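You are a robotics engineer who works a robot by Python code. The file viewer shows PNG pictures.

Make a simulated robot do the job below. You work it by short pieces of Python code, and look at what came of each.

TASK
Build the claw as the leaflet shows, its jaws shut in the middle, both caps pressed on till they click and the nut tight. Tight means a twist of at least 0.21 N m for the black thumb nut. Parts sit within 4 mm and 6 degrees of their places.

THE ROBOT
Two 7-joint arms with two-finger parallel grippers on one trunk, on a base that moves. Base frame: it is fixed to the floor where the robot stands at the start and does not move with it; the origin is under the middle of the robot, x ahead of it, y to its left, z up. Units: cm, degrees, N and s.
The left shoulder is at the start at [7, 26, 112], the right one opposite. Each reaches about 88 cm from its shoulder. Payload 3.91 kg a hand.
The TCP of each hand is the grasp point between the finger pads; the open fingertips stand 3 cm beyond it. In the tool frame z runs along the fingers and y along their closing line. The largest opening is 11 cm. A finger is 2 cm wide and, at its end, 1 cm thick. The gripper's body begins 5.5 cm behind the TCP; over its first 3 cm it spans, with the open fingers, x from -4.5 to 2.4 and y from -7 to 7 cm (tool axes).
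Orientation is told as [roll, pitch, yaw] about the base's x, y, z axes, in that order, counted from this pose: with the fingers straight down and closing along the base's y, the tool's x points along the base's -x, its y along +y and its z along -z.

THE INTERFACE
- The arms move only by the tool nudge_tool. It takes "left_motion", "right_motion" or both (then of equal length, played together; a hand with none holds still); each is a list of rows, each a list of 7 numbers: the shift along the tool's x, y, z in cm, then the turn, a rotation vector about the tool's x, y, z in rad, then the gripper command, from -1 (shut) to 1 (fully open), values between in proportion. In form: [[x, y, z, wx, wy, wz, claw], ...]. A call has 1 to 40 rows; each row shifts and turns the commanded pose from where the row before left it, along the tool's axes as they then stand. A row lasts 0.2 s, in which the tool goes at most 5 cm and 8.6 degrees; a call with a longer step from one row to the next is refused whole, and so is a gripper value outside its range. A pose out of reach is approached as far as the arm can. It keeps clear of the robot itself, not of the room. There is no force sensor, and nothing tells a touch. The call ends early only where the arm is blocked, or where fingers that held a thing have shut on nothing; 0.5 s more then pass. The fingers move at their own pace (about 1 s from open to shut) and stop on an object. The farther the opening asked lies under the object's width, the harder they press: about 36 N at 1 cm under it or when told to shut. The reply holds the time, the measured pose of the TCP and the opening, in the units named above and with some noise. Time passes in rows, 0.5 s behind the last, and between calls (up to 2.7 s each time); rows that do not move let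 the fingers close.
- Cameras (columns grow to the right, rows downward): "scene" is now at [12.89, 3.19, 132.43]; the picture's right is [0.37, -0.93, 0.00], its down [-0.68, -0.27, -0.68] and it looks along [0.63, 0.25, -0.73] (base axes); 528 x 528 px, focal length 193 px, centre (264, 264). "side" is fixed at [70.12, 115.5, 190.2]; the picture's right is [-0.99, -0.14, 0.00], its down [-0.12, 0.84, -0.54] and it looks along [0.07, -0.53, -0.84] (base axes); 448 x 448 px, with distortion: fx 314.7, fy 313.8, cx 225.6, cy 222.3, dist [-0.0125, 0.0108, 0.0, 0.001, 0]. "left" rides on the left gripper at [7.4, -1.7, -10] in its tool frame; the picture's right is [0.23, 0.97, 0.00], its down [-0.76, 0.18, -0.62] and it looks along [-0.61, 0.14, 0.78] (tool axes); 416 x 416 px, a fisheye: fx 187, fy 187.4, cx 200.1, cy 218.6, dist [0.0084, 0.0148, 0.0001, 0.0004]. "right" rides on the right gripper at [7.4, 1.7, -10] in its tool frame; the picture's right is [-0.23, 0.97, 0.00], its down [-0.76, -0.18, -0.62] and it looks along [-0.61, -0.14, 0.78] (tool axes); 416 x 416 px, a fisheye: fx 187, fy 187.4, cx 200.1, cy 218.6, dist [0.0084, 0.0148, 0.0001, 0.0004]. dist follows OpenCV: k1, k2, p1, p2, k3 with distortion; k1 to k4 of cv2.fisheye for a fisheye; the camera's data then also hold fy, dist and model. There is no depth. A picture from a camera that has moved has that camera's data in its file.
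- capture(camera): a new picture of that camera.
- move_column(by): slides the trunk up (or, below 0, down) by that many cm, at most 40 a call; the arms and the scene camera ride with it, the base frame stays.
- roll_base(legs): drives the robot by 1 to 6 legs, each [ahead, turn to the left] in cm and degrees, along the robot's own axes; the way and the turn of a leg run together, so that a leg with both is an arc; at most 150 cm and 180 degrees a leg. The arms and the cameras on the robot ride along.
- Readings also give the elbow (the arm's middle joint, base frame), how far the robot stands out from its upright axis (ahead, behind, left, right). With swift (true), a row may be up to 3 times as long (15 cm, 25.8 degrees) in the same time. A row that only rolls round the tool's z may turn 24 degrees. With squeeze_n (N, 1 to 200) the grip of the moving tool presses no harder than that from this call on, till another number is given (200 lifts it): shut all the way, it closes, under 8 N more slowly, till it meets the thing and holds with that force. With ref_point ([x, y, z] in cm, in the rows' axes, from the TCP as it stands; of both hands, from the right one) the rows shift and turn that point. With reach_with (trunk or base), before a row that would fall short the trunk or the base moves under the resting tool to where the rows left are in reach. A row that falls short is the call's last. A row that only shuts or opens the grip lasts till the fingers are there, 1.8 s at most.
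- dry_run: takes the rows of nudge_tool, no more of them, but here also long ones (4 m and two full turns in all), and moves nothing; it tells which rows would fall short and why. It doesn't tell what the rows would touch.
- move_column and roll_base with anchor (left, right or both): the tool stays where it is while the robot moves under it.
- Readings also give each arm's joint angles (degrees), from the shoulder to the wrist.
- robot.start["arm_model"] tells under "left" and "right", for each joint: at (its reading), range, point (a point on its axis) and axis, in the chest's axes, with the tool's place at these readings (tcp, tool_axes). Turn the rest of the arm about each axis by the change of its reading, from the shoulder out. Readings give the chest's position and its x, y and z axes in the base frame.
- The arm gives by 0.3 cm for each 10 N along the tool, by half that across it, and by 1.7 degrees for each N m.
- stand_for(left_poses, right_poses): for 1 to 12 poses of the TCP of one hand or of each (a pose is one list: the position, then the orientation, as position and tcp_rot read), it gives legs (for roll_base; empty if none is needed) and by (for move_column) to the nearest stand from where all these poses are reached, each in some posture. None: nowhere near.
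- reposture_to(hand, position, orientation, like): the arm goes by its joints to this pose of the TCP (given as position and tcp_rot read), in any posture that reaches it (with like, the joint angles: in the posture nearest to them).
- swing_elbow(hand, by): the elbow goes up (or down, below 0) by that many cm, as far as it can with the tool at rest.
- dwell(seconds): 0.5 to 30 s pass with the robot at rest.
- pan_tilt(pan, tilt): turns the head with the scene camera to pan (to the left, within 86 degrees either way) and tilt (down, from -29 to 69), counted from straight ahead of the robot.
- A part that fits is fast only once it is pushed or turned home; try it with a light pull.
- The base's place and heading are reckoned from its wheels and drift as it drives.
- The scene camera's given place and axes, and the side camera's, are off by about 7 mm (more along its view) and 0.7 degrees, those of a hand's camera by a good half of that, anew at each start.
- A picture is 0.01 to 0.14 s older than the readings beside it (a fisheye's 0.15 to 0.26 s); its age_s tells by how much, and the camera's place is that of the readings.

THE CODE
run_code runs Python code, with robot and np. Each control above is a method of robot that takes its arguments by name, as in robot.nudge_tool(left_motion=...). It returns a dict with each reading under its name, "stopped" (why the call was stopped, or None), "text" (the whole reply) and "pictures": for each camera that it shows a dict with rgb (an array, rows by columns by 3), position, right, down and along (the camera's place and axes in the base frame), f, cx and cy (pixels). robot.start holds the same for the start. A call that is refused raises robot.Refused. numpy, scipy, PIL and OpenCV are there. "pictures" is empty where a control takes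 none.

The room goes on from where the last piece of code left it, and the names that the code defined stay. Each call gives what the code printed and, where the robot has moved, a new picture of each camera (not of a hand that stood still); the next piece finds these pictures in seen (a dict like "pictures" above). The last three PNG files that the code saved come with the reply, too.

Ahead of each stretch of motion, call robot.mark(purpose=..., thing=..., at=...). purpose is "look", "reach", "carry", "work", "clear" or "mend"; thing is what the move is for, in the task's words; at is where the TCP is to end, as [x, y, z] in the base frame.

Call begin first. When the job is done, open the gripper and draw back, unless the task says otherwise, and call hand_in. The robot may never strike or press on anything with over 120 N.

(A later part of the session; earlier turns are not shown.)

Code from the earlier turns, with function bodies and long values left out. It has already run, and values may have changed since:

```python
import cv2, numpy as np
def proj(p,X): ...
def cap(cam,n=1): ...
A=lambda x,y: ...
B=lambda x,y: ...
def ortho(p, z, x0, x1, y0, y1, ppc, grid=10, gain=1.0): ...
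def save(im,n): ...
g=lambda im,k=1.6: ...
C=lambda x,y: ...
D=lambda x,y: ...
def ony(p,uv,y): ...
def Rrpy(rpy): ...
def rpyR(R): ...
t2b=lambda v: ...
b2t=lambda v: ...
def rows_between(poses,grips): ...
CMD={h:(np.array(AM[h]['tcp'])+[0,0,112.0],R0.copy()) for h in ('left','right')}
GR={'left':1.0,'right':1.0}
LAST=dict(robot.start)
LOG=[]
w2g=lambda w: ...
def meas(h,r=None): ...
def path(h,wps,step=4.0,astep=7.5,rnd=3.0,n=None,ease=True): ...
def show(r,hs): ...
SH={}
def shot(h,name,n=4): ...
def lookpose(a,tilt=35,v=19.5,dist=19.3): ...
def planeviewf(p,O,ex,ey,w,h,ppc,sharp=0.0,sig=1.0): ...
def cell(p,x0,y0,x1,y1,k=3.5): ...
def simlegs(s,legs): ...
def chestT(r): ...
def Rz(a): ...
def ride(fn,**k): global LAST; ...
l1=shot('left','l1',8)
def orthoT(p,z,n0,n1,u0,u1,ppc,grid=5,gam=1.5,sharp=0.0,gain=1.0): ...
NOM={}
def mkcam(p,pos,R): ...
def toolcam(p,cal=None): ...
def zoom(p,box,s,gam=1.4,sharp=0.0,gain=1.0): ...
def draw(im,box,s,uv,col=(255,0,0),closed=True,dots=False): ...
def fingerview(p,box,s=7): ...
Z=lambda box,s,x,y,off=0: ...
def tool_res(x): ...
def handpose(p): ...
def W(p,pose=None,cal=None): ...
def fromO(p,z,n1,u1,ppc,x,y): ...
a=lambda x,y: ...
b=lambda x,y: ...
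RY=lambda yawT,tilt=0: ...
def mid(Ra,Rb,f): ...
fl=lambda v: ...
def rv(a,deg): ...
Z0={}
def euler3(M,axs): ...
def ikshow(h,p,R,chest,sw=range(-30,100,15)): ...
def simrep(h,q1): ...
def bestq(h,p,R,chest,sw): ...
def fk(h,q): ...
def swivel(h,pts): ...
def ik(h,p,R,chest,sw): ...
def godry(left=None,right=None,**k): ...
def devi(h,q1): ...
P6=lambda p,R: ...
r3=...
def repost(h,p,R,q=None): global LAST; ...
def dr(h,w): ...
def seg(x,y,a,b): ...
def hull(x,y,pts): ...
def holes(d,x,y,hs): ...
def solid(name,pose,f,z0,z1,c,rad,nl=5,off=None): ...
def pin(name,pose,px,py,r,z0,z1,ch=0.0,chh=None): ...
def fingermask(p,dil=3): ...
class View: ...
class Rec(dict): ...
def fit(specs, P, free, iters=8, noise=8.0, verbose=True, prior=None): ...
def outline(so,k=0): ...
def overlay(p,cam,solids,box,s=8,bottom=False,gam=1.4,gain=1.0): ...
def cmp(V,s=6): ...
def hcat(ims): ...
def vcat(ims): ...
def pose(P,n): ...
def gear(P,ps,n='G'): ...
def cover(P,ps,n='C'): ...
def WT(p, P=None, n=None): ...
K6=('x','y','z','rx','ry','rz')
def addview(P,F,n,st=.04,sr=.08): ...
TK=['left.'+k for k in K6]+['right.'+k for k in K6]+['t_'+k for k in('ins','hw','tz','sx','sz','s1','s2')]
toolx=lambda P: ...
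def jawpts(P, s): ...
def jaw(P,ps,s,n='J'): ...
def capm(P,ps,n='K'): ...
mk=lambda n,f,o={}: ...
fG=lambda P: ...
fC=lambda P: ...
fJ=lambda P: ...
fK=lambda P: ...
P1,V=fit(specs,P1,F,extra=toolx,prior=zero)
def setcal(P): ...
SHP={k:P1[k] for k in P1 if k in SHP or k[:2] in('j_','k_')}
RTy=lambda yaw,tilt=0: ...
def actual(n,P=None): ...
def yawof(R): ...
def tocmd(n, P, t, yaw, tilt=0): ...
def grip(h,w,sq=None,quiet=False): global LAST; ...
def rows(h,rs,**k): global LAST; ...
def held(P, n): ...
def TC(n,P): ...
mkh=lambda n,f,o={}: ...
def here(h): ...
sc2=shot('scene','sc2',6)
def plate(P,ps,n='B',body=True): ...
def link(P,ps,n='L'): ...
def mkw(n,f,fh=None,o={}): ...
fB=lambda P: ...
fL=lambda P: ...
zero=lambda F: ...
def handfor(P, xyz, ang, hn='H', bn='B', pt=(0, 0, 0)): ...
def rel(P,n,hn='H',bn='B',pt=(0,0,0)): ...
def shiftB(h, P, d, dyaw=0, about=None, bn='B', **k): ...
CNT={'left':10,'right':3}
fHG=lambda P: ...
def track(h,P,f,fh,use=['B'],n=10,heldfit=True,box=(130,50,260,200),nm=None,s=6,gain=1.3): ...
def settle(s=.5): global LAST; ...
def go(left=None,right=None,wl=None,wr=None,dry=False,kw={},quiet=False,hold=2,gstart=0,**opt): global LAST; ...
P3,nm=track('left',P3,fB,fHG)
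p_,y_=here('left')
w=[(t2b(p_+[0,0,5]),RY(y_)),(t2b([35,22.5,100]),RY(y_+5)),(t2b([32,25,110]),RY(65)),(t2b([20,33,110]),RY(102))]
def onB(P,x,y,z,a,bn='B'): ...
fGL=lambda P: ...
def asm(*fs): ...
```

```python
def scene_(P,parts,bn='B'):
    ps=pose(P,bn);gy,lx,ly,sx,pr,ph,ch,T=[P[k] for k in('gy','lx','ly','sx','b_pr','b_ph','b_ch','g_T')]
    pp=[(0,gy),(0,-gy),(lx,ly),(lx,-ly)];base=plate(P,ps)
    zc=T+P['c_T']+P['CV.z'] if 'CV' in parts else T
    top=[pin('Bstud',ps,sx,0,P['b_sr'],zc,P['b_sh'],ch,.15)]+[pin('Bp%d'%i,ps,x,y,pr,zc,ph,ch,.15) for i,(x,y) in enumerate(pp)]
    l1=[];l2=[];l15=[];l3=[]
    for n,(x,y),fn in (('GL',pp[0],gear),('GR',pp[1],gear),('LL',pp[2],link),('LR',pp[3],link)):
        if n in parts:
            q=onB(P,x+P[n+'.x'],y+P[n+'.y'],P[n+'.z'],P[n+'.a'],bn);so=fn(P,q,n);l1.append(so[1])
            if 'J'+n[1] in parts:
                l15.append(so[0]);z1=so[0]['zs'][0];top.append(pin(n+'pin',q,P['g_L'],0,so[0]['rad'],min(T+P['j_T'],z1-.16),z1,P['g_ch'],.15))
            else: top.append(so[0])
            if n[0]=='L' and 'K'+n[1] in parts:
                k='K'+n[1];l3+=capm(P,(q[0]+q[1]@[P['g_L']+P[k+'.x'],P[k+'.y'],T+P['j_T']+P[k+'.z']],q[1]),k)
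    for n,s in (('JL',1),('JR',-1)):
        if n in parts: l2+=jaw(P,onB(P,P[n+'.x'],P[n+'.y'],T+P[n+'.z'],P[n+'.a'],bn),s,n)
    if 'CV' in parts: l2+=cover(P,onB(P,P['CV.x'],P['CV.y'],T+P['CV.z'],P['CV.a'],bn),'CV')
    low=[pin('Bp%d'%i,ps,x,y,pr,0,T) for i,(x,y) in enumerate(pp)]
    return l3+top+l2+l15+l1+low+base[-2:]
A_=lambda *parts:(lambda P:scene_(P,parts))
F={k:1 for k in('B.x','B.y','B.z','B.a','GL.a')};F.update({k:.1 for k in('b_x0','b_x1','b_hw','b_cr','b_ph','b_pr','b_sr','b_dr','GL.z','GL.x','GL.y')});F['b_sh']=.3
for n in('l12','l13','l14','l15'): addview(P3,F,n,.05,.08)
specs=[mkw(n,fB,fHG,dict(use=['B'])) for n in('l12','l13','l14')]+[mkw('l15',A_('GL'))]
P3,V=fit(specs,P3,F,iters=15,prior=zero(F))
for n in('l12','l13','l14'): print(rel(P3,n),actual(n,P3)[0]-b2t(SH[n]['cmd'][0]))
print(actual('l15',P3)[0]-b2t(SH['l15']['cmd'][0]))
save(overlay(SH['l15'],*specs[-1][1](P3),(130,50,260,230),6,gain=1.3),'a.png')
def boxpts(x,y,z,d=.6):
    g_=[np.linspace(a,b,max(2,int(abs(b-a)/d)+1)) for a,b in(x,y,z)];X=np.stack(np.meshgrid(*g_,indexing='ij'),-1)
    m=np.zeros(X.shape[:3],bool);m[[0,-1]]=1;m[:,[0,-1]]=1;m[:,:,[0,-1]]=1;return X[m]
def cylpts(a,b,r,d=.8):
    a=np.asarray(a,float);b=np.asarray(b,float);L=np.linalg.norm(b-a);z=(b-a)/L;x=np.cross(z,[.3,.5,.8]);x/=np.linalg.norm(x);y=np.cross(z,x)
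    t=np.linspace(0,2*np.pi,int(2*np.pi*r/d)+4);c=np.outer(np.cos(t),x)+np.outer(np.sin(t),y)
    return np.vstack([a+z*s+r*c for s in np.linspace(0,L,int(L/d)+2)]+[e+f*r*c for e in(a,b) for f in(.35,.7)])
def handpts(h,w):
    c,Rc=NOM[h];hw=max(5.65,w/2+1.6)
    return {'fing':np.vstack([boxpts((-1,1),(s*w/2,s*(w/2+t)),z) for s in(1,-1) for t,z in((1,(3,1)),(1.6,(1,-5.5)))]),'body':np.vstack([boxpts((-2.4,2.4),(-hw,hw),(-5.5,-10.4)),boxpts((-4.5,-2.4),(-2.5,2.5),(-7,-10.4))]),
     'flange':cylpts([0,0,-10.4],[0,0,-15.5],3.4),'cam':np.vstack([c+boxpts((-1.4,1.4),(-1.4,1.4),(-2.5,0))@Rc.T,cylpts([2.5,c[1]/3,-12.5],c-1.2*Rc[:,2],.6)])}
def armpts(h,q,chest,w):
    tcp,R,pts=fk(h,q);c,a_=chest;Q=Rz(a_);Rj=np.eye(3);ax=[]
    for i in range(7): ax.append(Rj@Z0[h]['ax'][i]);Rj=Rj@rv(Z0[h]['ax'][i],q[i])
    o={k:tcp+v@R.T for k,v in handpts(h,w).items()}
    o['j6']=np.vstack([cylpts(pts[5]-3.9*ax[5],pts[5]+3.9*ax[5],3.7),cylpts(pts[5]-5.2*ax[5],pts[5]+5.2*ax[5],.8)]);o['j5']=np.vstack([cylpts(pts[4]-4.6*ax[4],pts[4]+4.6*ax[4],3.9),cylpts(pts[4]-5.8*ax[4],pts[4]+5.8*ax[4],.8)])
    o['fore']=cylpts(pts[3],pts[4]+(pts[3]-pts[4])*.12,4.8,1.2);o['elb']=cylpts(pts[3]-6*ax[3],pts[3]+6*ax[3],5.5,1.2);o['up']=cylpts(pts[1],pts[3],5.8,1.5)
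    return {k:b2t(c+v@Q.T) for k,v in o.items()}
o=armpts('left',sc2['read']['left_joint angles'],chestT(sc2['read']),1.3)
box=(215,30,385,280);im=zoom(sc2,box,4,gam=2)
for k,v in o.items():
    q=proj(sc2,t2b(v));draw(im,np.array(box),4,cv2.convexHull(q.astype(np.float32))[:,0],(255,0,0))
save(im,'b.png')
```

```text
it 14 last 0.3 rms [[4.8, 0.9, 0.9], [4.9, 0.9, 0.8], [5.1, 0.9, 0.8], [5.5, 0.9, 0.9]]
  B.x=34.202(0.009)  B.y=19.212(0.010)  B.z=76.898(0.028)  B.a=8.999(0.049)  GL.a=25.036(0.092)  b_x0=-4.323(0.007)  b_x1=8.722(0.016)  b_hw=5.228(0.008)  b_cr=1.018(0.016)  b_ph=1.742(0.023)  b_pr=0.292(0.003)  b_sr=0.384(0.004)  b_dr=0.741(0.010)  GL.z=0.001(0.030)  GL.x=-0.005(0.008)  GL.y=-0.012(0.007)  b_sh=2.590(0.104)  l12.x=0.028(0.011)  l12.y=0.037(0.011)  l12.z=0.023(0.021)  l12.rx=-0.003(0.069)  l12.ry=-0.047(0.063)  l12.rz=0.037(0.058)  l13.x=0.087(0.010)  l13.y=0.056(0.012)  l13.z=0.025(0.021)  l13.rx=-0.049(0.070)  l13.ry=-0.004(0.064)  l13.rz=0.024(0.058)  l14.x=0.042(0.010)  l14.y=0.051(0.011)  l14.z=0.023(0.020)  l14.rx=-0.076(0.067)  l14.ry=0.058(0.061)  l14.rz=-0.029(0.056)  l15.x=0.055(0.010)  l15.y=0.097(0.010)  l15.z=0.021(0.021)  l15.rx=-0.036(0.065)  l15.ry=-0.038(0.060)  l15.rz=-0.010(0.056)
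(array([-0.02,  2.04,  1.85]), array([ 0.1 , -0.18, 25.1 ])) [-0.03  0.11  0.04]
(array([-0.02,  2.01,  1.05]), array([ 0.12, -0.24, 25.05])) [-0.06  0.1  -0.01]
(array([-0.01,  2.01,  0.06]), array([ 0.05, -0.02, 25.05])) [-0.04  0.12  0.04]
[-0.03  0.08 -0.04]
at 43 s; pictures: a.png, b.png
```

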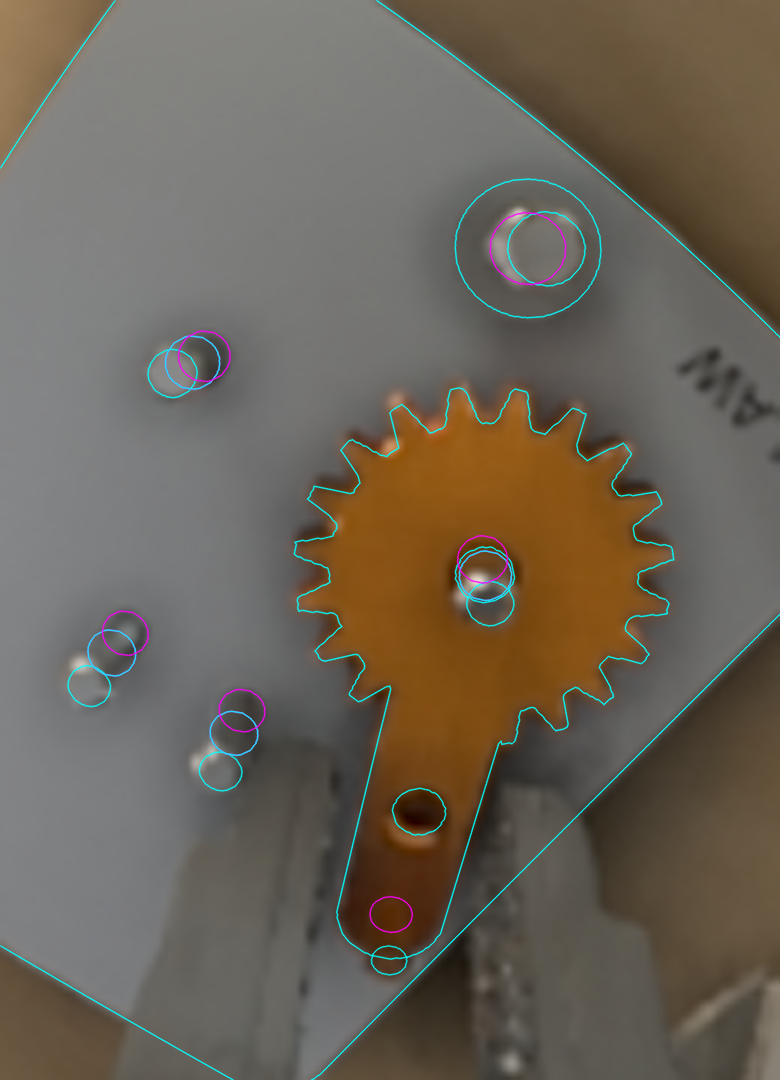

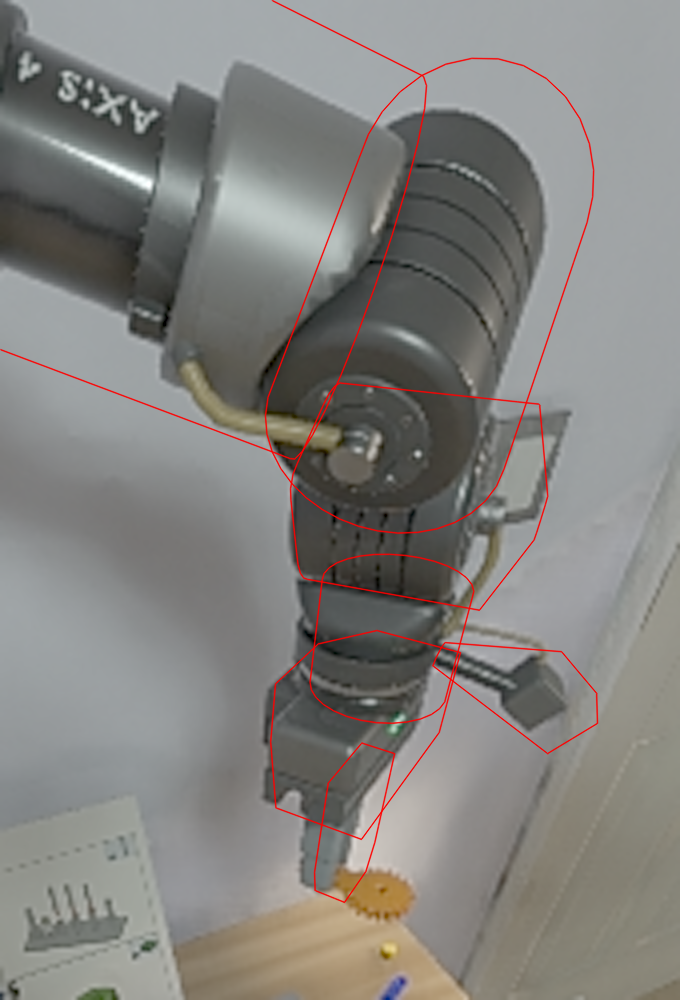

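```python
for k in SHP: SHP[k]=P3[k]
SHP['b_ph']=1.7;SHP['l_T']=.7;SHP['l_w']=.69
godry(w,rnd=3,wl=3,gstart=3,astep=8.3,step=4.5,hold=0)
LEAF={'gb':([34.2,29.0],[33.4,71.2]),'claw':([4.2,11.0],[3.3,53.0]),'tt':([33.5,91.4],[32.6,133.4])}
def leafdist(X,k):
    a_,b_=[np.r_[v,76.4] for v in LEAF[k]];e1=(b_-a_)/np.linalg.norm(b_-a_);e2=np.array([e1[1]*.5,-e1[0]*.5,.866]);d=X-a_
    u=np.clip(d@e1,0,np.linalg.norm(b_-a_));v=np.clip(d@e2,0,30);return np.linalg.norm(d-np.outer(u,e1)-np.outer(v,e2),axis=1)-.2
def clear(o):
    out={}
    for k,X in o.items():
        c={n:leafdist(X,n).min() for n in LEAF};c['wall']=min((56.8-.02*X[:,1]-X[:,0]).min(),137-X[:,1].max())
        if k!='fing': c['table']=X[:,2].min()-76.25
        n=min(c,key=c.get);out[k]='%.1f%s'%(c[n],n[0])
    return ' '.join(k+':'+v for k,v in out.items())
def check(h,tip,yaw,tilt,hd,w=2.6,sws=(35,45,55),cz=None,cen=None,R=None):
    R=RY(yaw,tilt) if R is None else R;p=t2b(tip)-3*R[:,2];c=chestT(LAST)[0].copy()
    if cen is not None: c=t2b([*cen,c[2]])
    if cz: c[2]=cz
    chs=(c,hd-26.7)
    for sw in sws:
        b_=bestq(h,p,R,chs,[sw])
        if b_ is None: print('   sw',sw,'none');continue
        print('   sw',sw,'mg %.0f'%b_[0],np.round(b_[2]).astype(int),clear(armpts(h,b_[2],chs,w)))
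im=zoom(r3,(0,0,416,416),2.5);im2=zoom(l1,(0,60,120,260),5)
for k in LEAF:
    a_,b_=[np.r_[v,76.4] for v in LEAF[k]];e1=(b_-a_)/42.1;e2=30*np.array([e1[1]*.5,-e1[0]*.5,.866])
    X=np.vstack([np.linspace(s,e,20) for s,e in((a_,b_),(b_,b_+e2),(b_+e2,a_+e2),(a_+e2,a_))])
    if k!='tt': draw(im,np.array([0,0]),2.5,proj(W(r3),t2b(X)))
    if k=='gb': draw(im2,np.array([0,60]),5,proj(W(l1),t2b(X)))
save(hcat([im,im2]),'a.png')
for tilt in (-20,-28,-35):
    print('right',tilt);check('right',[48.7,75.1,76.9],-22,tilt,30)
    print('left',tilt);check('left',[48.7,75.1,76.9],-22,tilt,10)
```

```text
* left joints allow a turn about the tool's z of [170.0, -170.0]
left pos [ 60.87  19.05 110.16] rot [0.1, 0.1, 75.5] err [-0.32  0.06  0.16] [-0.07  0.12  0.2 ] w 3.04 q [127.4, 11.6, -95.6, 131.2, -65.9, 28.3, 1.3] elbowT [ 38.65  47.69 142.5 ]
t 46.4 chest [43.69, 49.65, 120.15] base [43.82, 49.76, -72.0]
right -20
   sw 35 mg 14 [  88   -9 -129   60  -66    0 -145] fing:4.8w body:0.6g flange:2.3g cam:6.5g j6:2.1g j5:6.5g fore:6.2g elb:10.1g up:10.7c
   sw 45 mg 11 [  84   -6 -118   57  -73   -8 -151] fing:4.8w body:0.6g flange:2.3g cam:6.5g j6:2.1g j5:5.6g fore:5.2g elb:7.9g up:9.9c
   sw 55 mg 5 [  80   -4 -107   54  -79  -18 -157] fing:4.8w body:0.6g flange:2.3g cam:6.5g j6:2.1g j5:4.5g fore:4.1g elb:6.2g up:9.0c
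left -20
   sw 35 mg 4 [  97   10 -143   88  -24   -6  137] fing:4.8w body:0.6g flange:2.3g cam:5.1g j6:2.0g j5:6.7g fore:10.7t elb:19.3w up:23.5t
   sw 45 mg 15 [  93   14 -132   87  -33   -8  131] fing:4.8w body:0.6g flange:2.3g cam:5.1g j6:2.0g j5:7.1g fore:10.1t elb:19.6t up:22.7t
   sw 55 mg 26 [  88   18 -121   86  -42  -12  125] fing:4.8w body:0.6g flange:2.3g cam:5.1g j6:1.9g j5:7.4g fore:9.5t elb:18.8t up:22.2t
right -28
   sw 35 mg 11 [  86  -12 -128   58  -73   -8 -143] fing:4.9w body:0.6g flange:2.8g cam:7.2g j6:3.6g j5:8.8g fore:8.0g elb:9.9g up:9.9c
   sw 45 mg 6 [  82  -10 -117   55  -78  -17 -149] fing:4.9w body:0.6g flange:2.8g cam:7.2g j6:3.6g j5:7.8g fore:7.0g elb:8.0g up:9.1c
   sw 55 mg 1 [  78   -8 -106   52  -83  -26 -154] fing:4.9w body:0.6g flange:2.8g cam:7.2g j6:3.5g j5:6.6g fore:5.8g elb:6.9g up:8.3c
left -28
   sw 35 mg 0 [  97   12 -147   93  -15  -16  136] fing:4.9w body:0.6g flange:2.8g cam:5.7g j6:3.6g j5:8.3t fore:10.5t elb:19.5w up:23.7t
   sw 45 mg 11 [  93   17 -136   93  -24  -17  130] fing:4.9w body:0.6g flange:2.8g cam:5.7g j6:3.6g j5:8.0t fore:9.9t elb:20.3w up:23.2t
   sw 55 mg 22 [  88   22 -125   92  -31  -20  123] fing:4.9w body:0.6g flange:2.8g cam:5.7g j6:3.5g j5:7.8t fore:9.4t elb:19.9t up:22.8t
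right -35
   sw 35 mg 6 [  82  -15 -126   54  -78  -15 -142] fing:4.9w body:0.6g flange:3.2g cam:5.5t j6:4.9g j5:8.9t fore:9.3g elb:9.9g up:8.9c
   sw 45 mg 1 [  79  -13 -116   51  -83  -25 -148] fing:4.9w body:0.6g flange:3.2g cam:5.5t j6:4.9g j5:8.2t fore:8.1g elb:8.6g up:8.1c
   sw 55 mg -3 [  75  -11 -105   48  -87  -35 -152] fing:4.9w body:0.6g flange:3.2g cam:5.5t j6:4.9g j5:7.6t fore:6.9g elb:7.9g up:7.2c
left -35
   sw 35 mg -3 [  96   14 -150   96   -6  -24  132] fing:4.9w body:0.6g flange:3.2g cam:5.6t j6:4.9g j5:7.8t fore:10.3t elb:19.7w up:23.5t
   sw 45 mg 7 [  92   19 -140   96  -14  -25  126] fing:4.9w body:0.6g flange:3.2g cam:5.6t j6:4.9g j5:7.6t fore:9.9t elb:20.7w up:23.3t
   sw 55 mg 19 [  87   24 -128   96  -21  -26  120] fing:4.9w body:0.6g flange:3.2g cam:5.6t j6:4.9g j5:7.5t fore:9.5t elb:20.8t up:23.1t
at 46 s; pictures: scene, left, side, a.png
```

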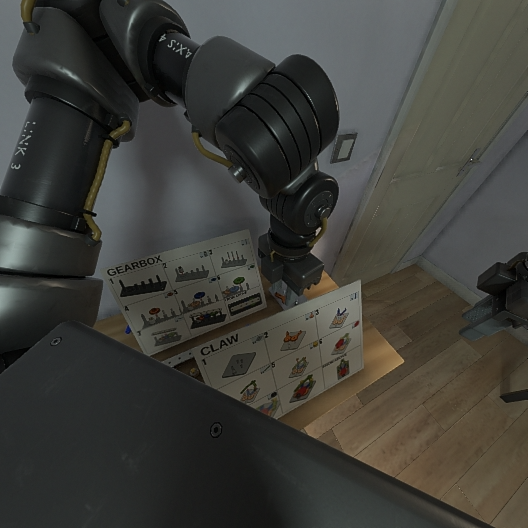

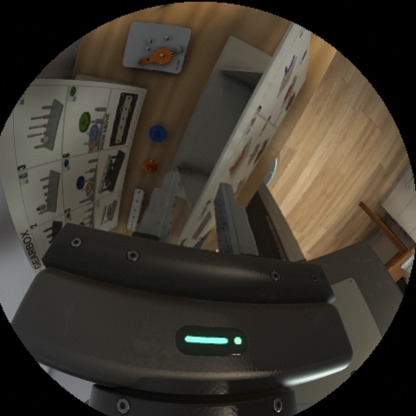

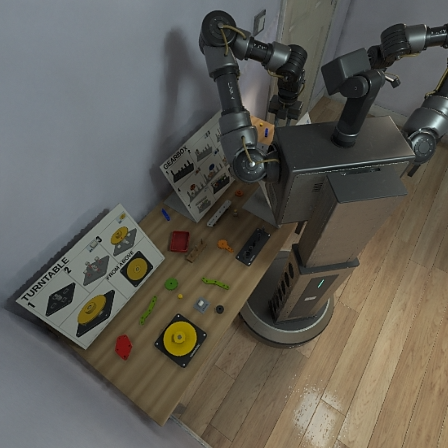

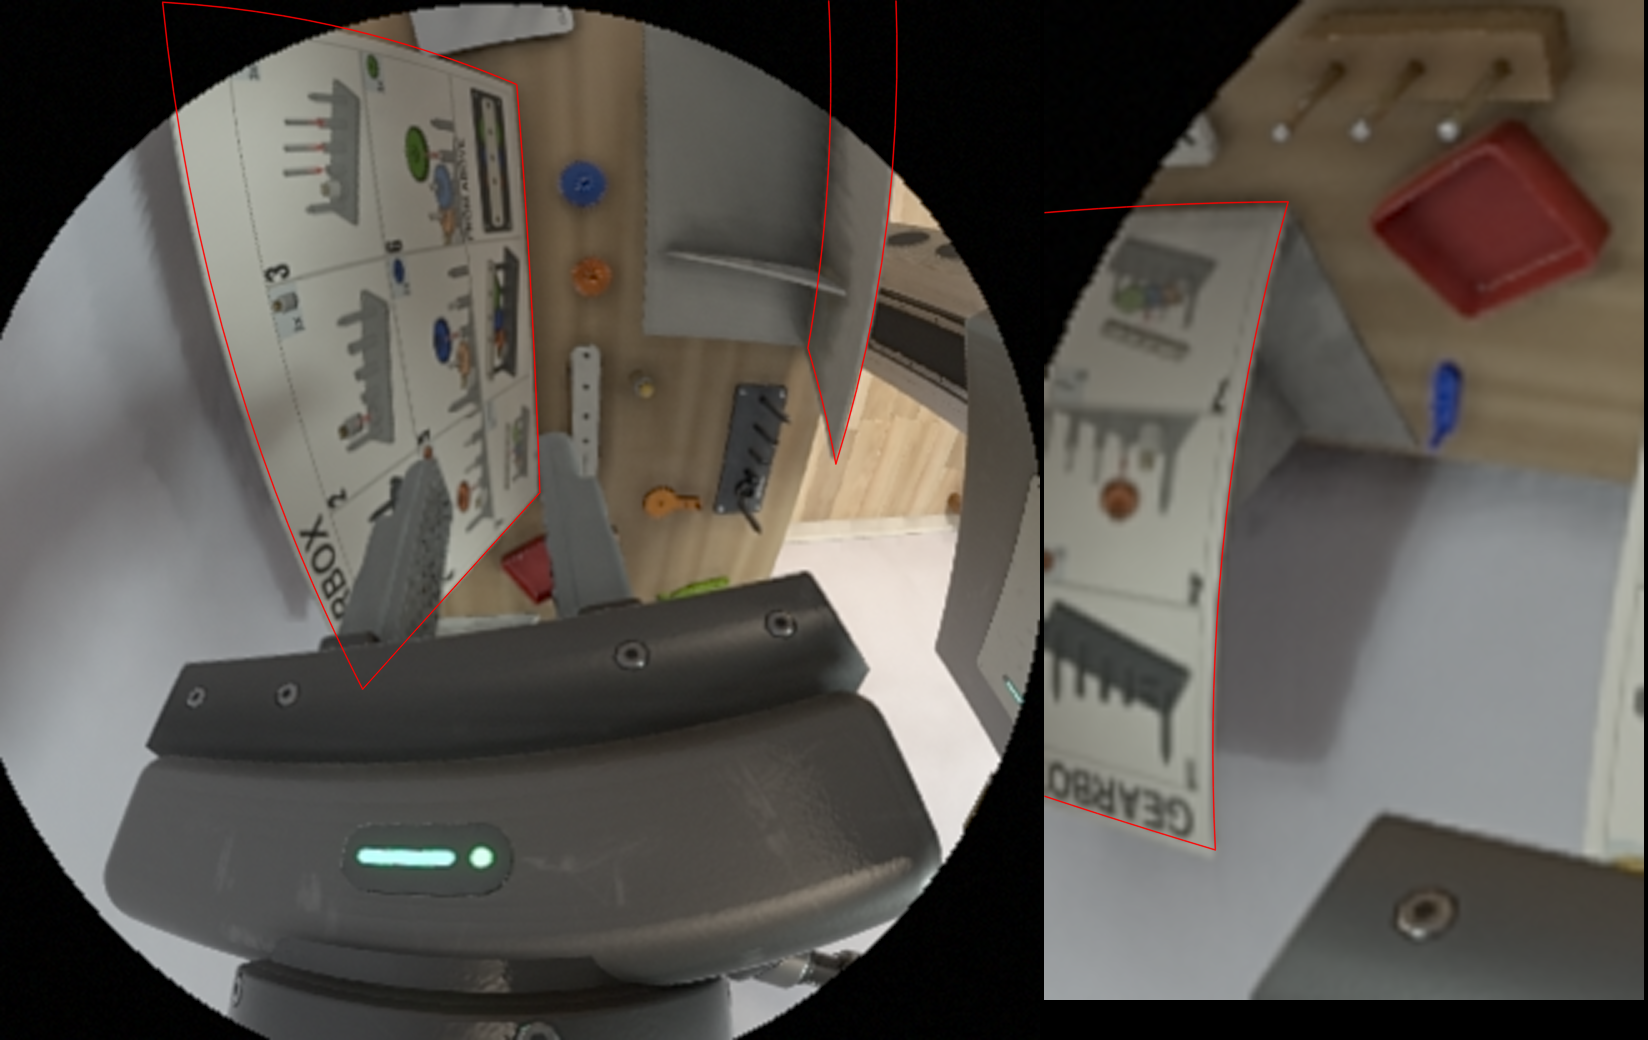

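```python
l16=shot('left','l16',6);CNT['left']=16
for tilt in (-8,-12,-16): print(tilt);check('right',[48.8,75.3,76.9],-23,tilt,30,sws=(42,))
def preturn(tp,yaw,hd,tilt=0):
    # pose now that becomes (tp,yaw) once the base has turned to heading hd (table frame)
    c,a_=chestT(LAST);d=a_+26.7-hd;c=c*[1,1,0]
    return c+Rz(d)@(t2b(tp)-c),Rz(d)@RY(yaw,tilt)
ch=chestT(LAST)
for tp,yw,sw in (([41,72,110],-25,40),([42,66,111],-25,40),([41,60,112],-25,40),([42,66,111],200,40),([42,66,111],120,40)):
    pr=preturn(tp,yw,30);b_=bestq('right',*pr,ch,[sw]);qr=b_[2];print(tp,b2t(pr[0]),'mg %.0f'%b_[0],np.round(qr),*devi('right',qr))
    robot.mark(purpose='reach',thing='blue link',at=fl(pr[0]))
    try:
        r=repost('right',*pr,qr);print('ok',tp);break
    except robot.Refused as e: print(tp,e)
```

```text
-8
   sw 42 mg 18 [  86   -3 -121   56  -65    6 -154] fing:4.6w body:1.2g flange:1.7g cam:5.9g j6:-0.2g j5:3.2g fore:2.5g elb:8.2g up:10.5c
-12
   sw 42 mg 17 [  86   -4 -121   57  -67    2 -152] fing:4.7w body:0.9g flange:1.9g cam:6.2g j6:0.5g j5:4.0g fore:3.6g elb:8.3g up:10.4c
-16
   sw 42 mg 14 [  86   -6 -121   57  -70   -2 -151] fing:4.7w body:0.9g flange:2.3g cam:6.5g j6:1.6g j5:4.9g fore:4.5g elb:8.4g up:10.2c
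[41, 72, 110] [ 22.34   8.79 110.  ] mg 17 [ 126.    7. -117.   91.  -67.   35. -132.] dev 19.4 [-14.  -7. 104.] [ 22.  13. 115.] elb n -2 z 111
[41, 72, 110] it found no way there; nothing moved
[42, 66, 111] [ 16.8    6.29 111.  ] mg 22 [ 131.   15. -122.  102.  -62.   35. -131.] dev 18.6 [-14.  -5. 105.] [ 17.  11. 115.] elb n -7 z 114
[42, 66, 111] it found no way there; nothing moved
[41, 60, 112] [ 10.75   5.71 112.  ] mg 20 [ 138.   22. -127.  113.  -58.   34. -128.] dev 17.8 [-14.  -4. 107.] [ 12.  12. 115.] elb n -13 z 116
[41, 60, 112] it found no way there; nothing moved
[42, 66, 111] [ 16.8    6.29 111.  ] mg 22 [ 131.   15. -122.  102.  -62.   35.    4.] dev 18.6 [-14.  -5. 105.] [ 17.  11. 115.] elb n -7 z 114
[42, 66, 111] it found no way there; nothing moved
[42, 66, 111] [ 16.8    6.29 111.  ] mg 22 [ 131.   15. -122.  102.  -62.   35.   84.] dev 18.6 [-14.  -5. 105.] [ 17.  11. 115.] elb n -7 z 114
[42, 66, 111] it found no way there; nothing moved
at 46 s; pictures: scene, side
```

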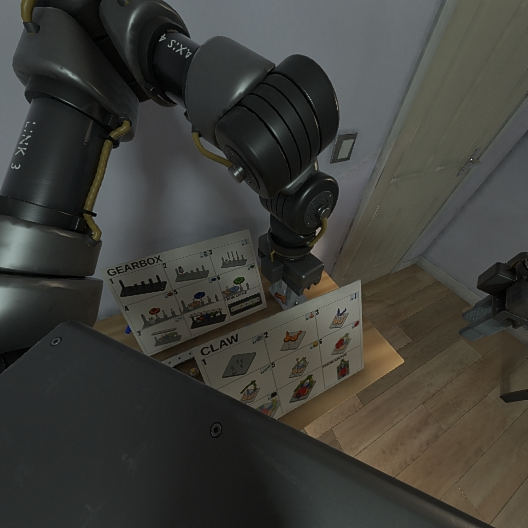

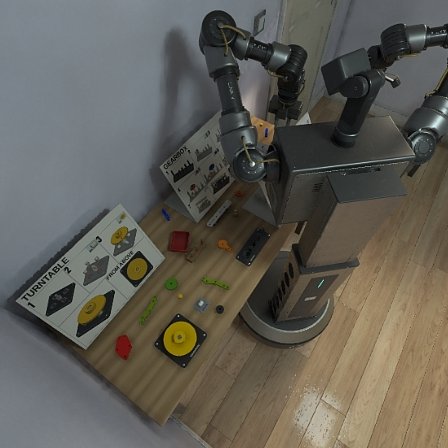

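```python
def robpose(x,y,z,yaw):
    c,a_=chestT(LAST);return c*[1,1,0]+Rz(a_)@np.array([x,y,z]),Rz(a_)@Rrpy([0,0,yaw])
for tp in ((52,-25,102,-100),(50,-35,102,-100),(48,-45,100,-100),(48,-45,100,120),(40,-55,100,120),(35,-60,95,90)):
    pr=robpose(*tp);b_=bestq('right',*pr,ch,[45,50,55,60,65]);qr=b_[2];print(tp,b2t(pr[0]),'mg %.0f'%b_[0],np.round(qr),*devi('right',qr))
    robot.mark(purpose='reach',thing='blue link',at=fl(pr[0]))
    try:
        r=repost('right',*pr,qr);print('ok',tp);break
    except robot.Refused as e: print(tp,e)
```

```text
(52, -25, 102, -100) [  9.55  -1.97 102.  ] mg 19 [ 123.   28. -128.  107.  -62.   22.  -96.] dev 20.6 [-15.  -6.  98.] [ 10.   7. 114.] elb n -13 z 115
(52, -25, 102, -100) it found no way there; nothing moved
(50, -35, 102, -100) [  1.05  -7.61 102.  ] mg 16 [ 126.   42. -131.  109.  -67.   19. -109.] dev 19.1 [-17.  -8.  97.] [  2.   7. 115.] elb n -22 z 117
right pos [ 26.08  -8.86 101.94] rot [0.1, 0.3, -171.8] err [ 0.06 -0.09 -0.06] [-0.06 -0.31  0.04] w 2.95 q [124.5, 43.1, -128.7, 108.6, -69.0, 18.9, -109.4] elbowT [-21.99  -5.54 135.03]
t 52.5 chest [43.69, 49.64, 120.13] base [43.82, 49.77, -72.0]
ok (50, -35, 102, -100)
at 53 s; pictures: scene, right, side
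```

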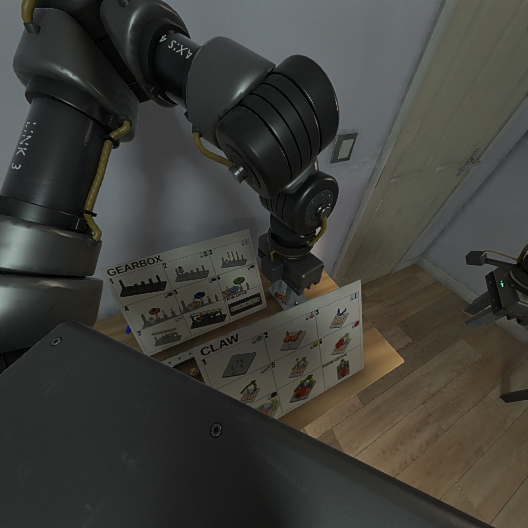

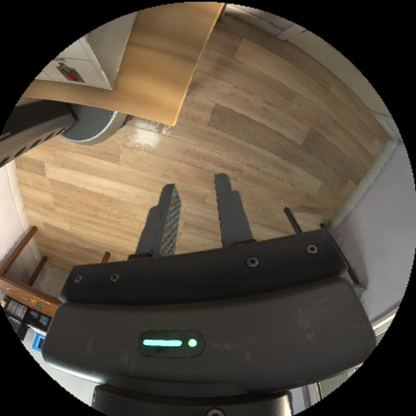

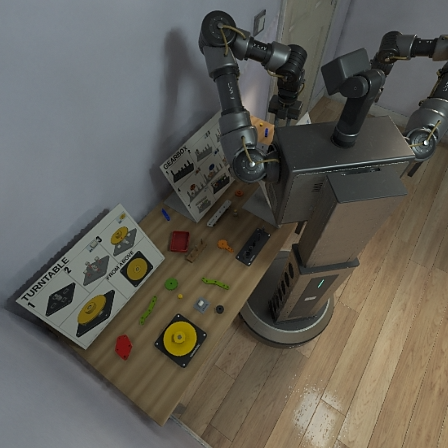

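```python
def sweep(turn):
    c,a_=chestT(LAST);worst=99
    for h in CMD:
        o=armpts(h,LAST[h+'_joint angles'],(c,a_),LAST[h+'_grip_width']);ct=b2t(c)
        o={k:np.vstack([ct+(v[::3]-ct)@Rz(d).T for d in np.linspace(0,turn+np.sign(turn)*2,30)]) for k,v in o.items()}
        s_=clear(o);print(h,s_);worst=min(worst,min(float(x.split(':')[1][:-1]) for x in s_.split()))
    return worst
def pathclear(h,w,width=3,**opt):
    ps=path(h,w,step=1.0,astep=3,**opt);hp=handpts(h,width)
    hp['j6']=np.vstack([cylpts([0,0,-15.5],[0,0,-22.7],5.2,1.2)]);hp['j5']=cylpts([0,0,-22.7],[0,0,-30],5.8,1.2)
    return clear({k:np.vstack([b2t(p+v@R.T) for p,R in ps]) for k,v in hp.items()})
def turnto(hd,margin=2.5):
    d=hd-(chestT(LAST)[1]+26.7)
    if sweep(d)<margin: raise RuntimeError('sweep too close')
    return ride(robot.roll_base,legs=[[0,float(round(d,1))]])
pr=preturn([39,76,110],-25,32,-15);print(b2t(pr[0]))
w=[(t2b([10,-2,110]),mid(CMD['right'][1],pr[1],.4)),pr]
print(pathclear('right',w,rnd=6))
robot.mark(purpose='reach',thing='blue link and orange gear arm',at=fl(t2b([39,76,110])))
godry(right=w,rnd=6,wr=2.6,hold=0,step=4.5)
turnto(32)
r4=shot('right','r4',8);l17=shot('left','l17',8);CNT.update(left=17,right=4)
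save(hcat([orthoT(W(r4),76.6,28,58,62,95,24,5),orthoT(W(l17),76.9,2,32,58,88,24,5)]),'a.png')
```

```text
[ 24.27  10.55 110.  ]
fing:4.6c body:12.1c flange:16.9c cam:15.0c j6:21.5c j5:24.7w
  * right joints allow a turn about the tool's z of [300.0, -50.0]
right pos [ 55.02  -2.88 109.92] rot [-0.2, -15.1, -129.1] err [ 0.1   0.1  -0.08] [ 0.04  0.21 -0.31] w 2.57 q [128.3, -4.6, -119.5, 88.7, -73.2, 30.8, -127.2] elbowT [  2.9   11.75 141.79]
t 54.8 chest [43.83, 49.64, 119.85] base [43.82, 49.77, -72.0]
left fing:4.4c body:12.9c flange:17.8c cam:17.2c j6:22.8c j5:26.7w fore:13.9w elb:9.2w up:12.7w
right fing:5.0g body:6.2w flange:9.7w cam:13.6w j6:10.1w j5:13.0w fore:15.4w elb:14.4w up:13.4c
left pos [ 77.72  59.38 110.05] rot [0.2, 0.0, 151.9] err [ 0.01 -0.04  0.05] [-0.18  0.09 -0.01] w 3.04 q [127.5, 11.8, -95.6, 131.0, -66.0, 28.7, 0.9] elbowT [  6.24  98.   142.52]
right pos [ 97.57  48.35 110.  ] rot [0.0, -14.8, -52.0] err [-0.07  0.12  0.  ] [0.16 0.12 0.23] w 2.57 q [128.3, -4.3, -119.4, 89.1, -72.9, 30.4, -127.3] elbowT [ 33.11  54.45 142.13]
t 58.6 chest [43.88, 49.63, 119.85] base [43.84, 49.64, 4.5]
[[0.9965, 0.083, -0.0002], [-0.083, 0.9965, 0.0005], [0.0003, -0.0004, 1.0]] 4.7612624954982 T [ -9.23  52.59 119.85] 31.4612624954982
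at 59 s; pictures: scene, right, left, side, a.png
```

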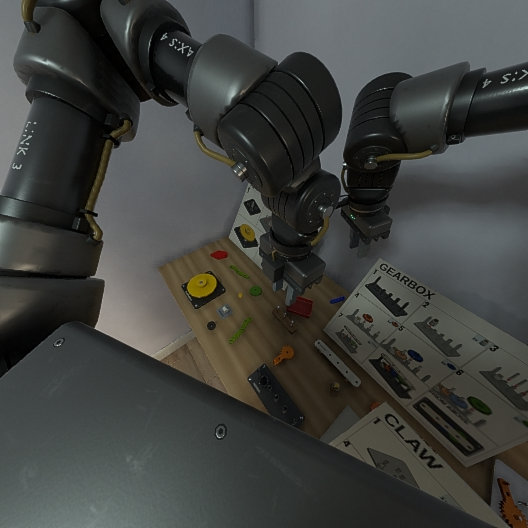

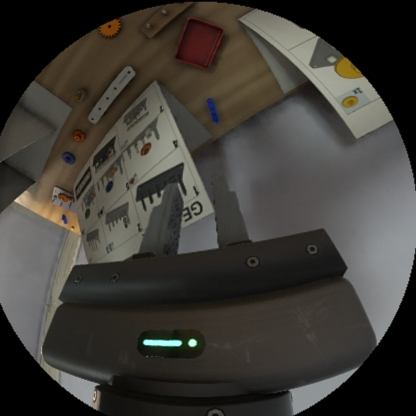

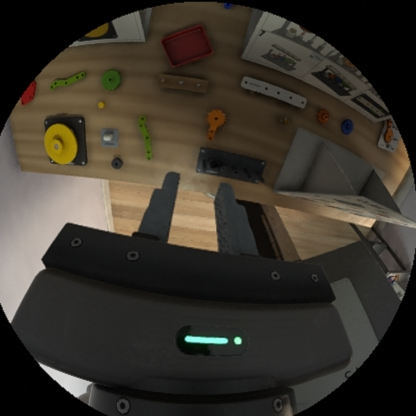

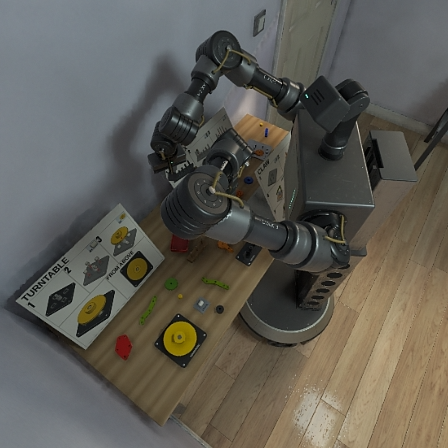

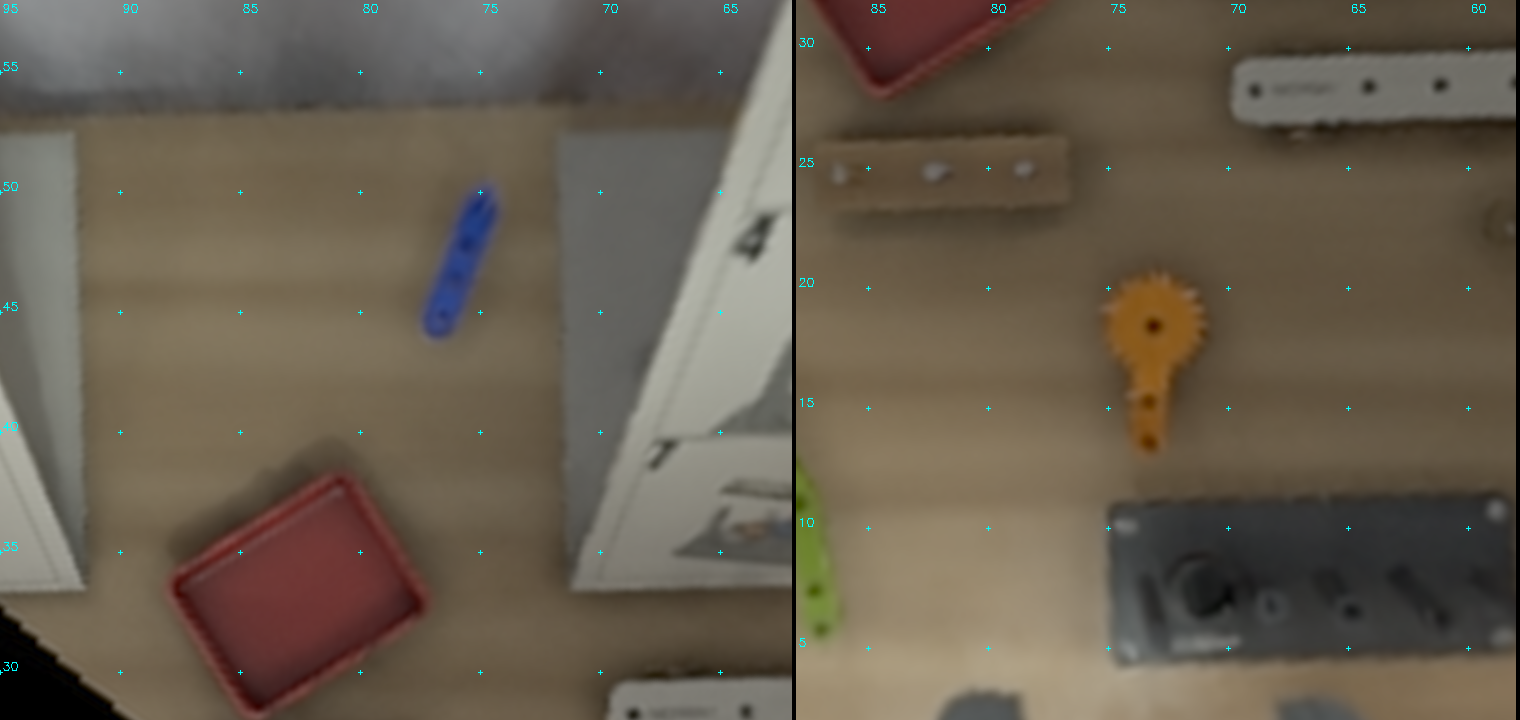

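```python
LEAF['gb']=([34.2,29.1],[33.4,71.35])
def tippose(tip,yaw,tilt=0):
    R=RY(yaw,tilt);return t2b(tip)-3*R[:,2],R
def between(Lw,Rw,**opt):
    from scipy.spatial import cKDTree
    a_=path('left',Lw,n=30,**opt);b_=path('right',Rw,n=30,**opt);hl=np.vstack(list(handpts('left',3).values()));hr=np.vstack(list(handpts('right',3).values()))
    return min(cKDTree(p+hl@R.T).query(p2+hr@R2.T)[0].min() for (p,R),(p2,R2) in zip(a_,b_))
Lw=[(t2b([14.7,73.3,100]),RY(177.5)),(t2b([14.7,73.3,83.3]),RY(177.5))]
Rw=[tippose([43,78.5,97],-22,-17),tippose([44.5,78.2,81],-22,-17)]
print(pathclear('left',Lw),'\n',pathclear('right',Rw),between(Lw,Rw))
check('right',[44.5,78.2,81],-22,-17,31.5)
robot.mark(purpose='reach',thing='orange gear arm and blue link',at=fl(Lw[-1][0]))
godry(Lw,Rw,rnd=6)
r5=shot('right','r5',12);l18=shot('left','l18',12);CNT.update(left=18,right=5)
P4={**SHP,'tz':76.25,'G.x':18.45,'G.y':73.1,'G.a':177.5,'L.x':44.7,'L.y':76.7,'L.a':-22}
P4,V=fit([mk('l18',fG),mk('r5',fL)],P4,{k:1 for k in('G.x','G.y','G.a','L.x','L.y','L.a')},iters=15)
save(hcat([overlay(l18,WT('l18'),fG(P4),V[0].box,7),overlay(r5,WT('r5'),fL(P4),V[1].box,7,gain=1.5)]),'a.png')
```

```text
fing:16.7c body:12.5t flange:16.5c cam:16.2t j6:14.7c j5:14.7c 
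 fing:3.6g body:1.3g flange:5.0g cam:7.8t j6:5.9g j5:9.8g 3.5286921913606744
   sw 35 mg 13 [  95  -10 -128   69  -67    6 -136] fing:4.5g body:1.5g flange:5.0g cam:7.8t j6:6.8g j5:11.7t fore:11.4g elb:10.9w up:11.9c
   sw 45 mg 9 [  90   -8 -118   65  -75   -2 -142] fing:4.5g body:1.5g flange:5.0g cam:7.8t j6:6.8g j5:10.9t fore:10.4g elb:10.6w up:11.1c
   sw 55 mg 2 [  86   -6 -107   62  -82  -10 -147] fing:4.5g body:1.5g flange:5.0g cam:7.8t j6:6.8g j5:10.1t fore:9.3g elb:8.9g up:10.3c
  * left joints allow a turn about the tool's z of [170.0, -170.0]
  * right joints allow a turn about the tool's z of [320.0, -40.0]
left pos [74.41 57.25 83.51] rot [0.1, 0.0, 151.0] err [-0.16 -0.13  0.21] [-0.09  0.05  0.2 ] w 3.04 q [93.1, -3.3, -119.0, 127.0, -64.2, -14.5, 2.4] elbowT [ 17.84  93.86 120.32]
right pos [102.63  49.14  83.83] rot [0.2, -16.9, -48.8] err [-0.18  0.11 -0.04] [ 0.2  -0.08 -0.04] w 2.57 q [95.0, -10.1, -128.2, 69.0, -66.4, 5.7, -135.9] elbowT [ 37.05  61.28 121.3 ]
t 60.7 chest [43.85, 49.67, 119.84] base [43.84, 49.64, 4.4]
it 5 last 0.1 rms [[4.1, 0.8, 1.1], [2.7, 0.6, 1.3]]
  G.x=18.515(0.004)  G.y=73.051(0.003)  G.a=176.651(0.068)  L.x=44.651(0.011)  L.y=76.905(0.011)  L.a=-20.390(0.228)
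at 61 s; pictures: scene, right, left, side, a.png
```

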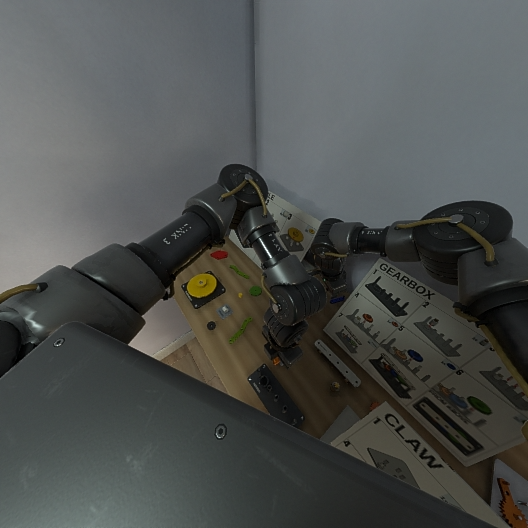

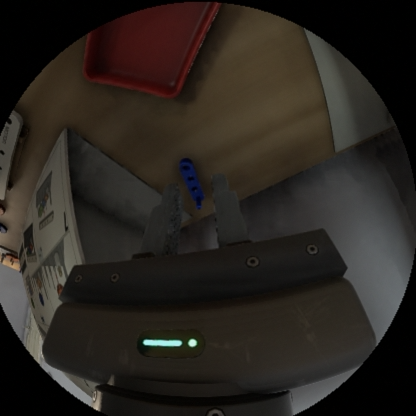

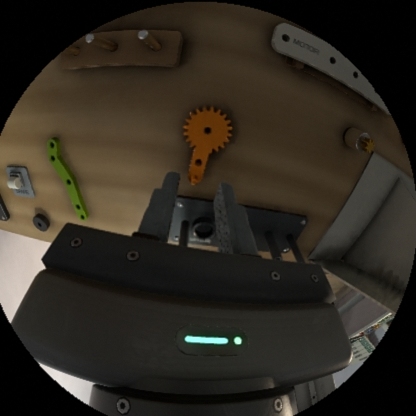

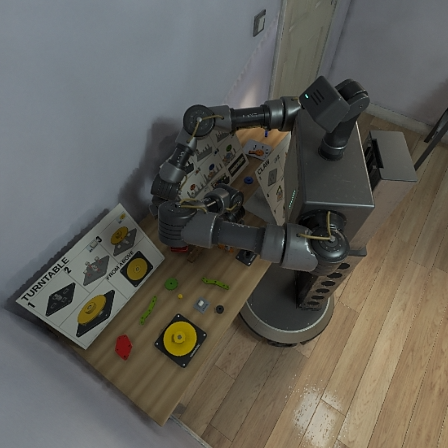

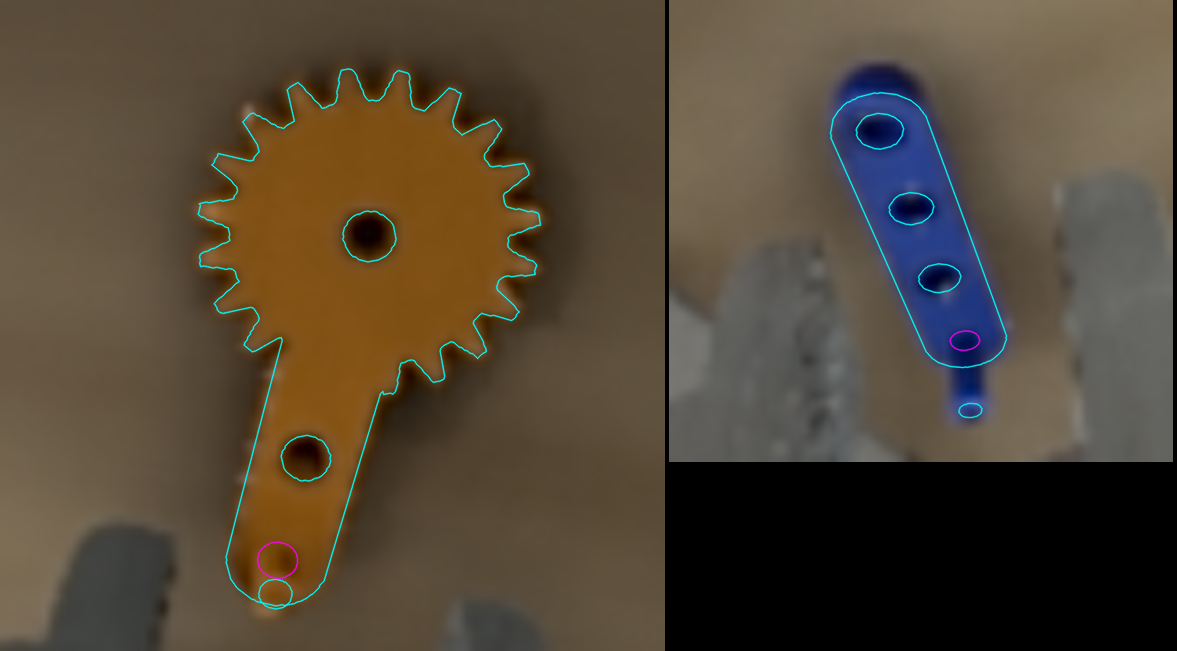

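```python
P4.update({k:P1[k] for k in TK});P4.update({'J.x':7.6,'J.y':87.1,'J.a':10})
fJ1=lambda P:jaw(P,pose(P,'J'),-1)
P4,V=fit([mk('l18',fJ1)],P4,{'J.x':1,'J.y':1,'J.a':5},iters=15)
F={k:1 for k in('G.x','G.y','G.a','L.x','L.y','L.a','J.x','J.y','J.a','tz')};F.update({'right.'+k:10 for k in K6});F.update(l_T=.05,l_pl=.2,l_pr=.05,l_w=.03)
for n in('l17','l18','r4','r5'): addview(P4,F,n,.05,.08)
specs=[mk('l17',fG),mk('l17',fJ1),mk('l18',fG),mk('l18',fJ1),mk('r4',fL),mk('r4',fG),mk('r5',fL)]
P4,V=fit(specs,P4,F,iters=15,extra=toolx)
box=(0,80,260,300);im=zoom(r5,box,4.5,gam=2)
a_,b_=[np.r_[v,76.4] for v in LEAF['gb']];e1=(b_-a_)/42.1;e2=30*np.array([e1[1]*.5,-e1[0]*.5,.866])
c5=WT('r5',P4)
for s_,e_ in((a_,b_),(b_,b_+e2*.5),(b_,b_+[19,.36,0])): draw(im,np.array(box),4.5,proj(c5,np.linspace(s_,e_,30)),closed=False)
save(im,'a.png')
box=(140,60,260,240);im=zoom(r4,box,5,gam=2)
for s_,e_ in((a_,b_),(b_,b_+e2),(b_,b_+[19,.36,0])): draw(im,np.array(box),5,proj(WT('r4',P4),np.linspace(s_,e_,30)),closed=False)
save(im,'b.png')
```

```text
it 4 last 0.3 rms [[3.5, 0.3, 1.5]]
  J.x=7.567(0.006)  J.y=87.105(0.007)  J.a=10.900(0.076)
it 4 last 0.3 rms [[3.4, 0.5, 0.9], [4.0, 0.5, 0.7], [4.0, 0.8, 1.1], [3.5, 0.3, 1.5], [2.7, 0.4, 0.9], [6.2, 0.6, 1.0], [2.7, 0.5, 1.2]]
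  G.x=18.478(0.022)  G.y=73.094(0.018)  G.a=176.638(0.094)  L.x=44.604(0.047)  L.y=76.849(0.044)  L.a=-20.205(0.232)  J.x=7.526(0.029)  J.y=87.148(0.027)  J.a=10.857(0.119)  tz=76.250(0.034)  right.x=-0.088(0.011)  right.y=0.168(0.013)  right.z=-0.131(0.009)  right.rx=0.162(0.060)  right.ry=-0.416(0.071)  right.rz=-0.187(0.082)  l_T=0.689(0.025)  l_pl=1.420(0.059)  l_pr=0.270(0.014)  l_w=0.675(0.011)  l17.x=0.015(0.036)  l17.y=-0.009(0.035)  l17.z=0.003(0.043)  l17.rx=0.028(0.055)  l17.ry=-0.028(0.059)  l17.rz=0.022(0.070)  l18.x=-0.037(0.021)  l18.y=0.034(0.020)  l18.z=-0.023(0.030)  l18.rx=0.065(0.058)  l18.ry=0.058(0.071)  l18.rz=-0.014(0.067)  r4.x=-0.007(0.040)  r4.y=0.056(0.039)  r4.z=0.021(0.046)  r4.rx=0.059(0.064)  r4.ry=-0.000(0.067)  r4.rz=0.037(0.070)  r5.x=-0.013(0.038)  r5.y=-0.075(0.036)  r5.z=0.008(0.042)  r5.rx=-0.019(0.079)  r5.ry=0.023(0.078)  r5.rz=-0.008(0.079)
at 61 s; pictures: a.png, b.png
```

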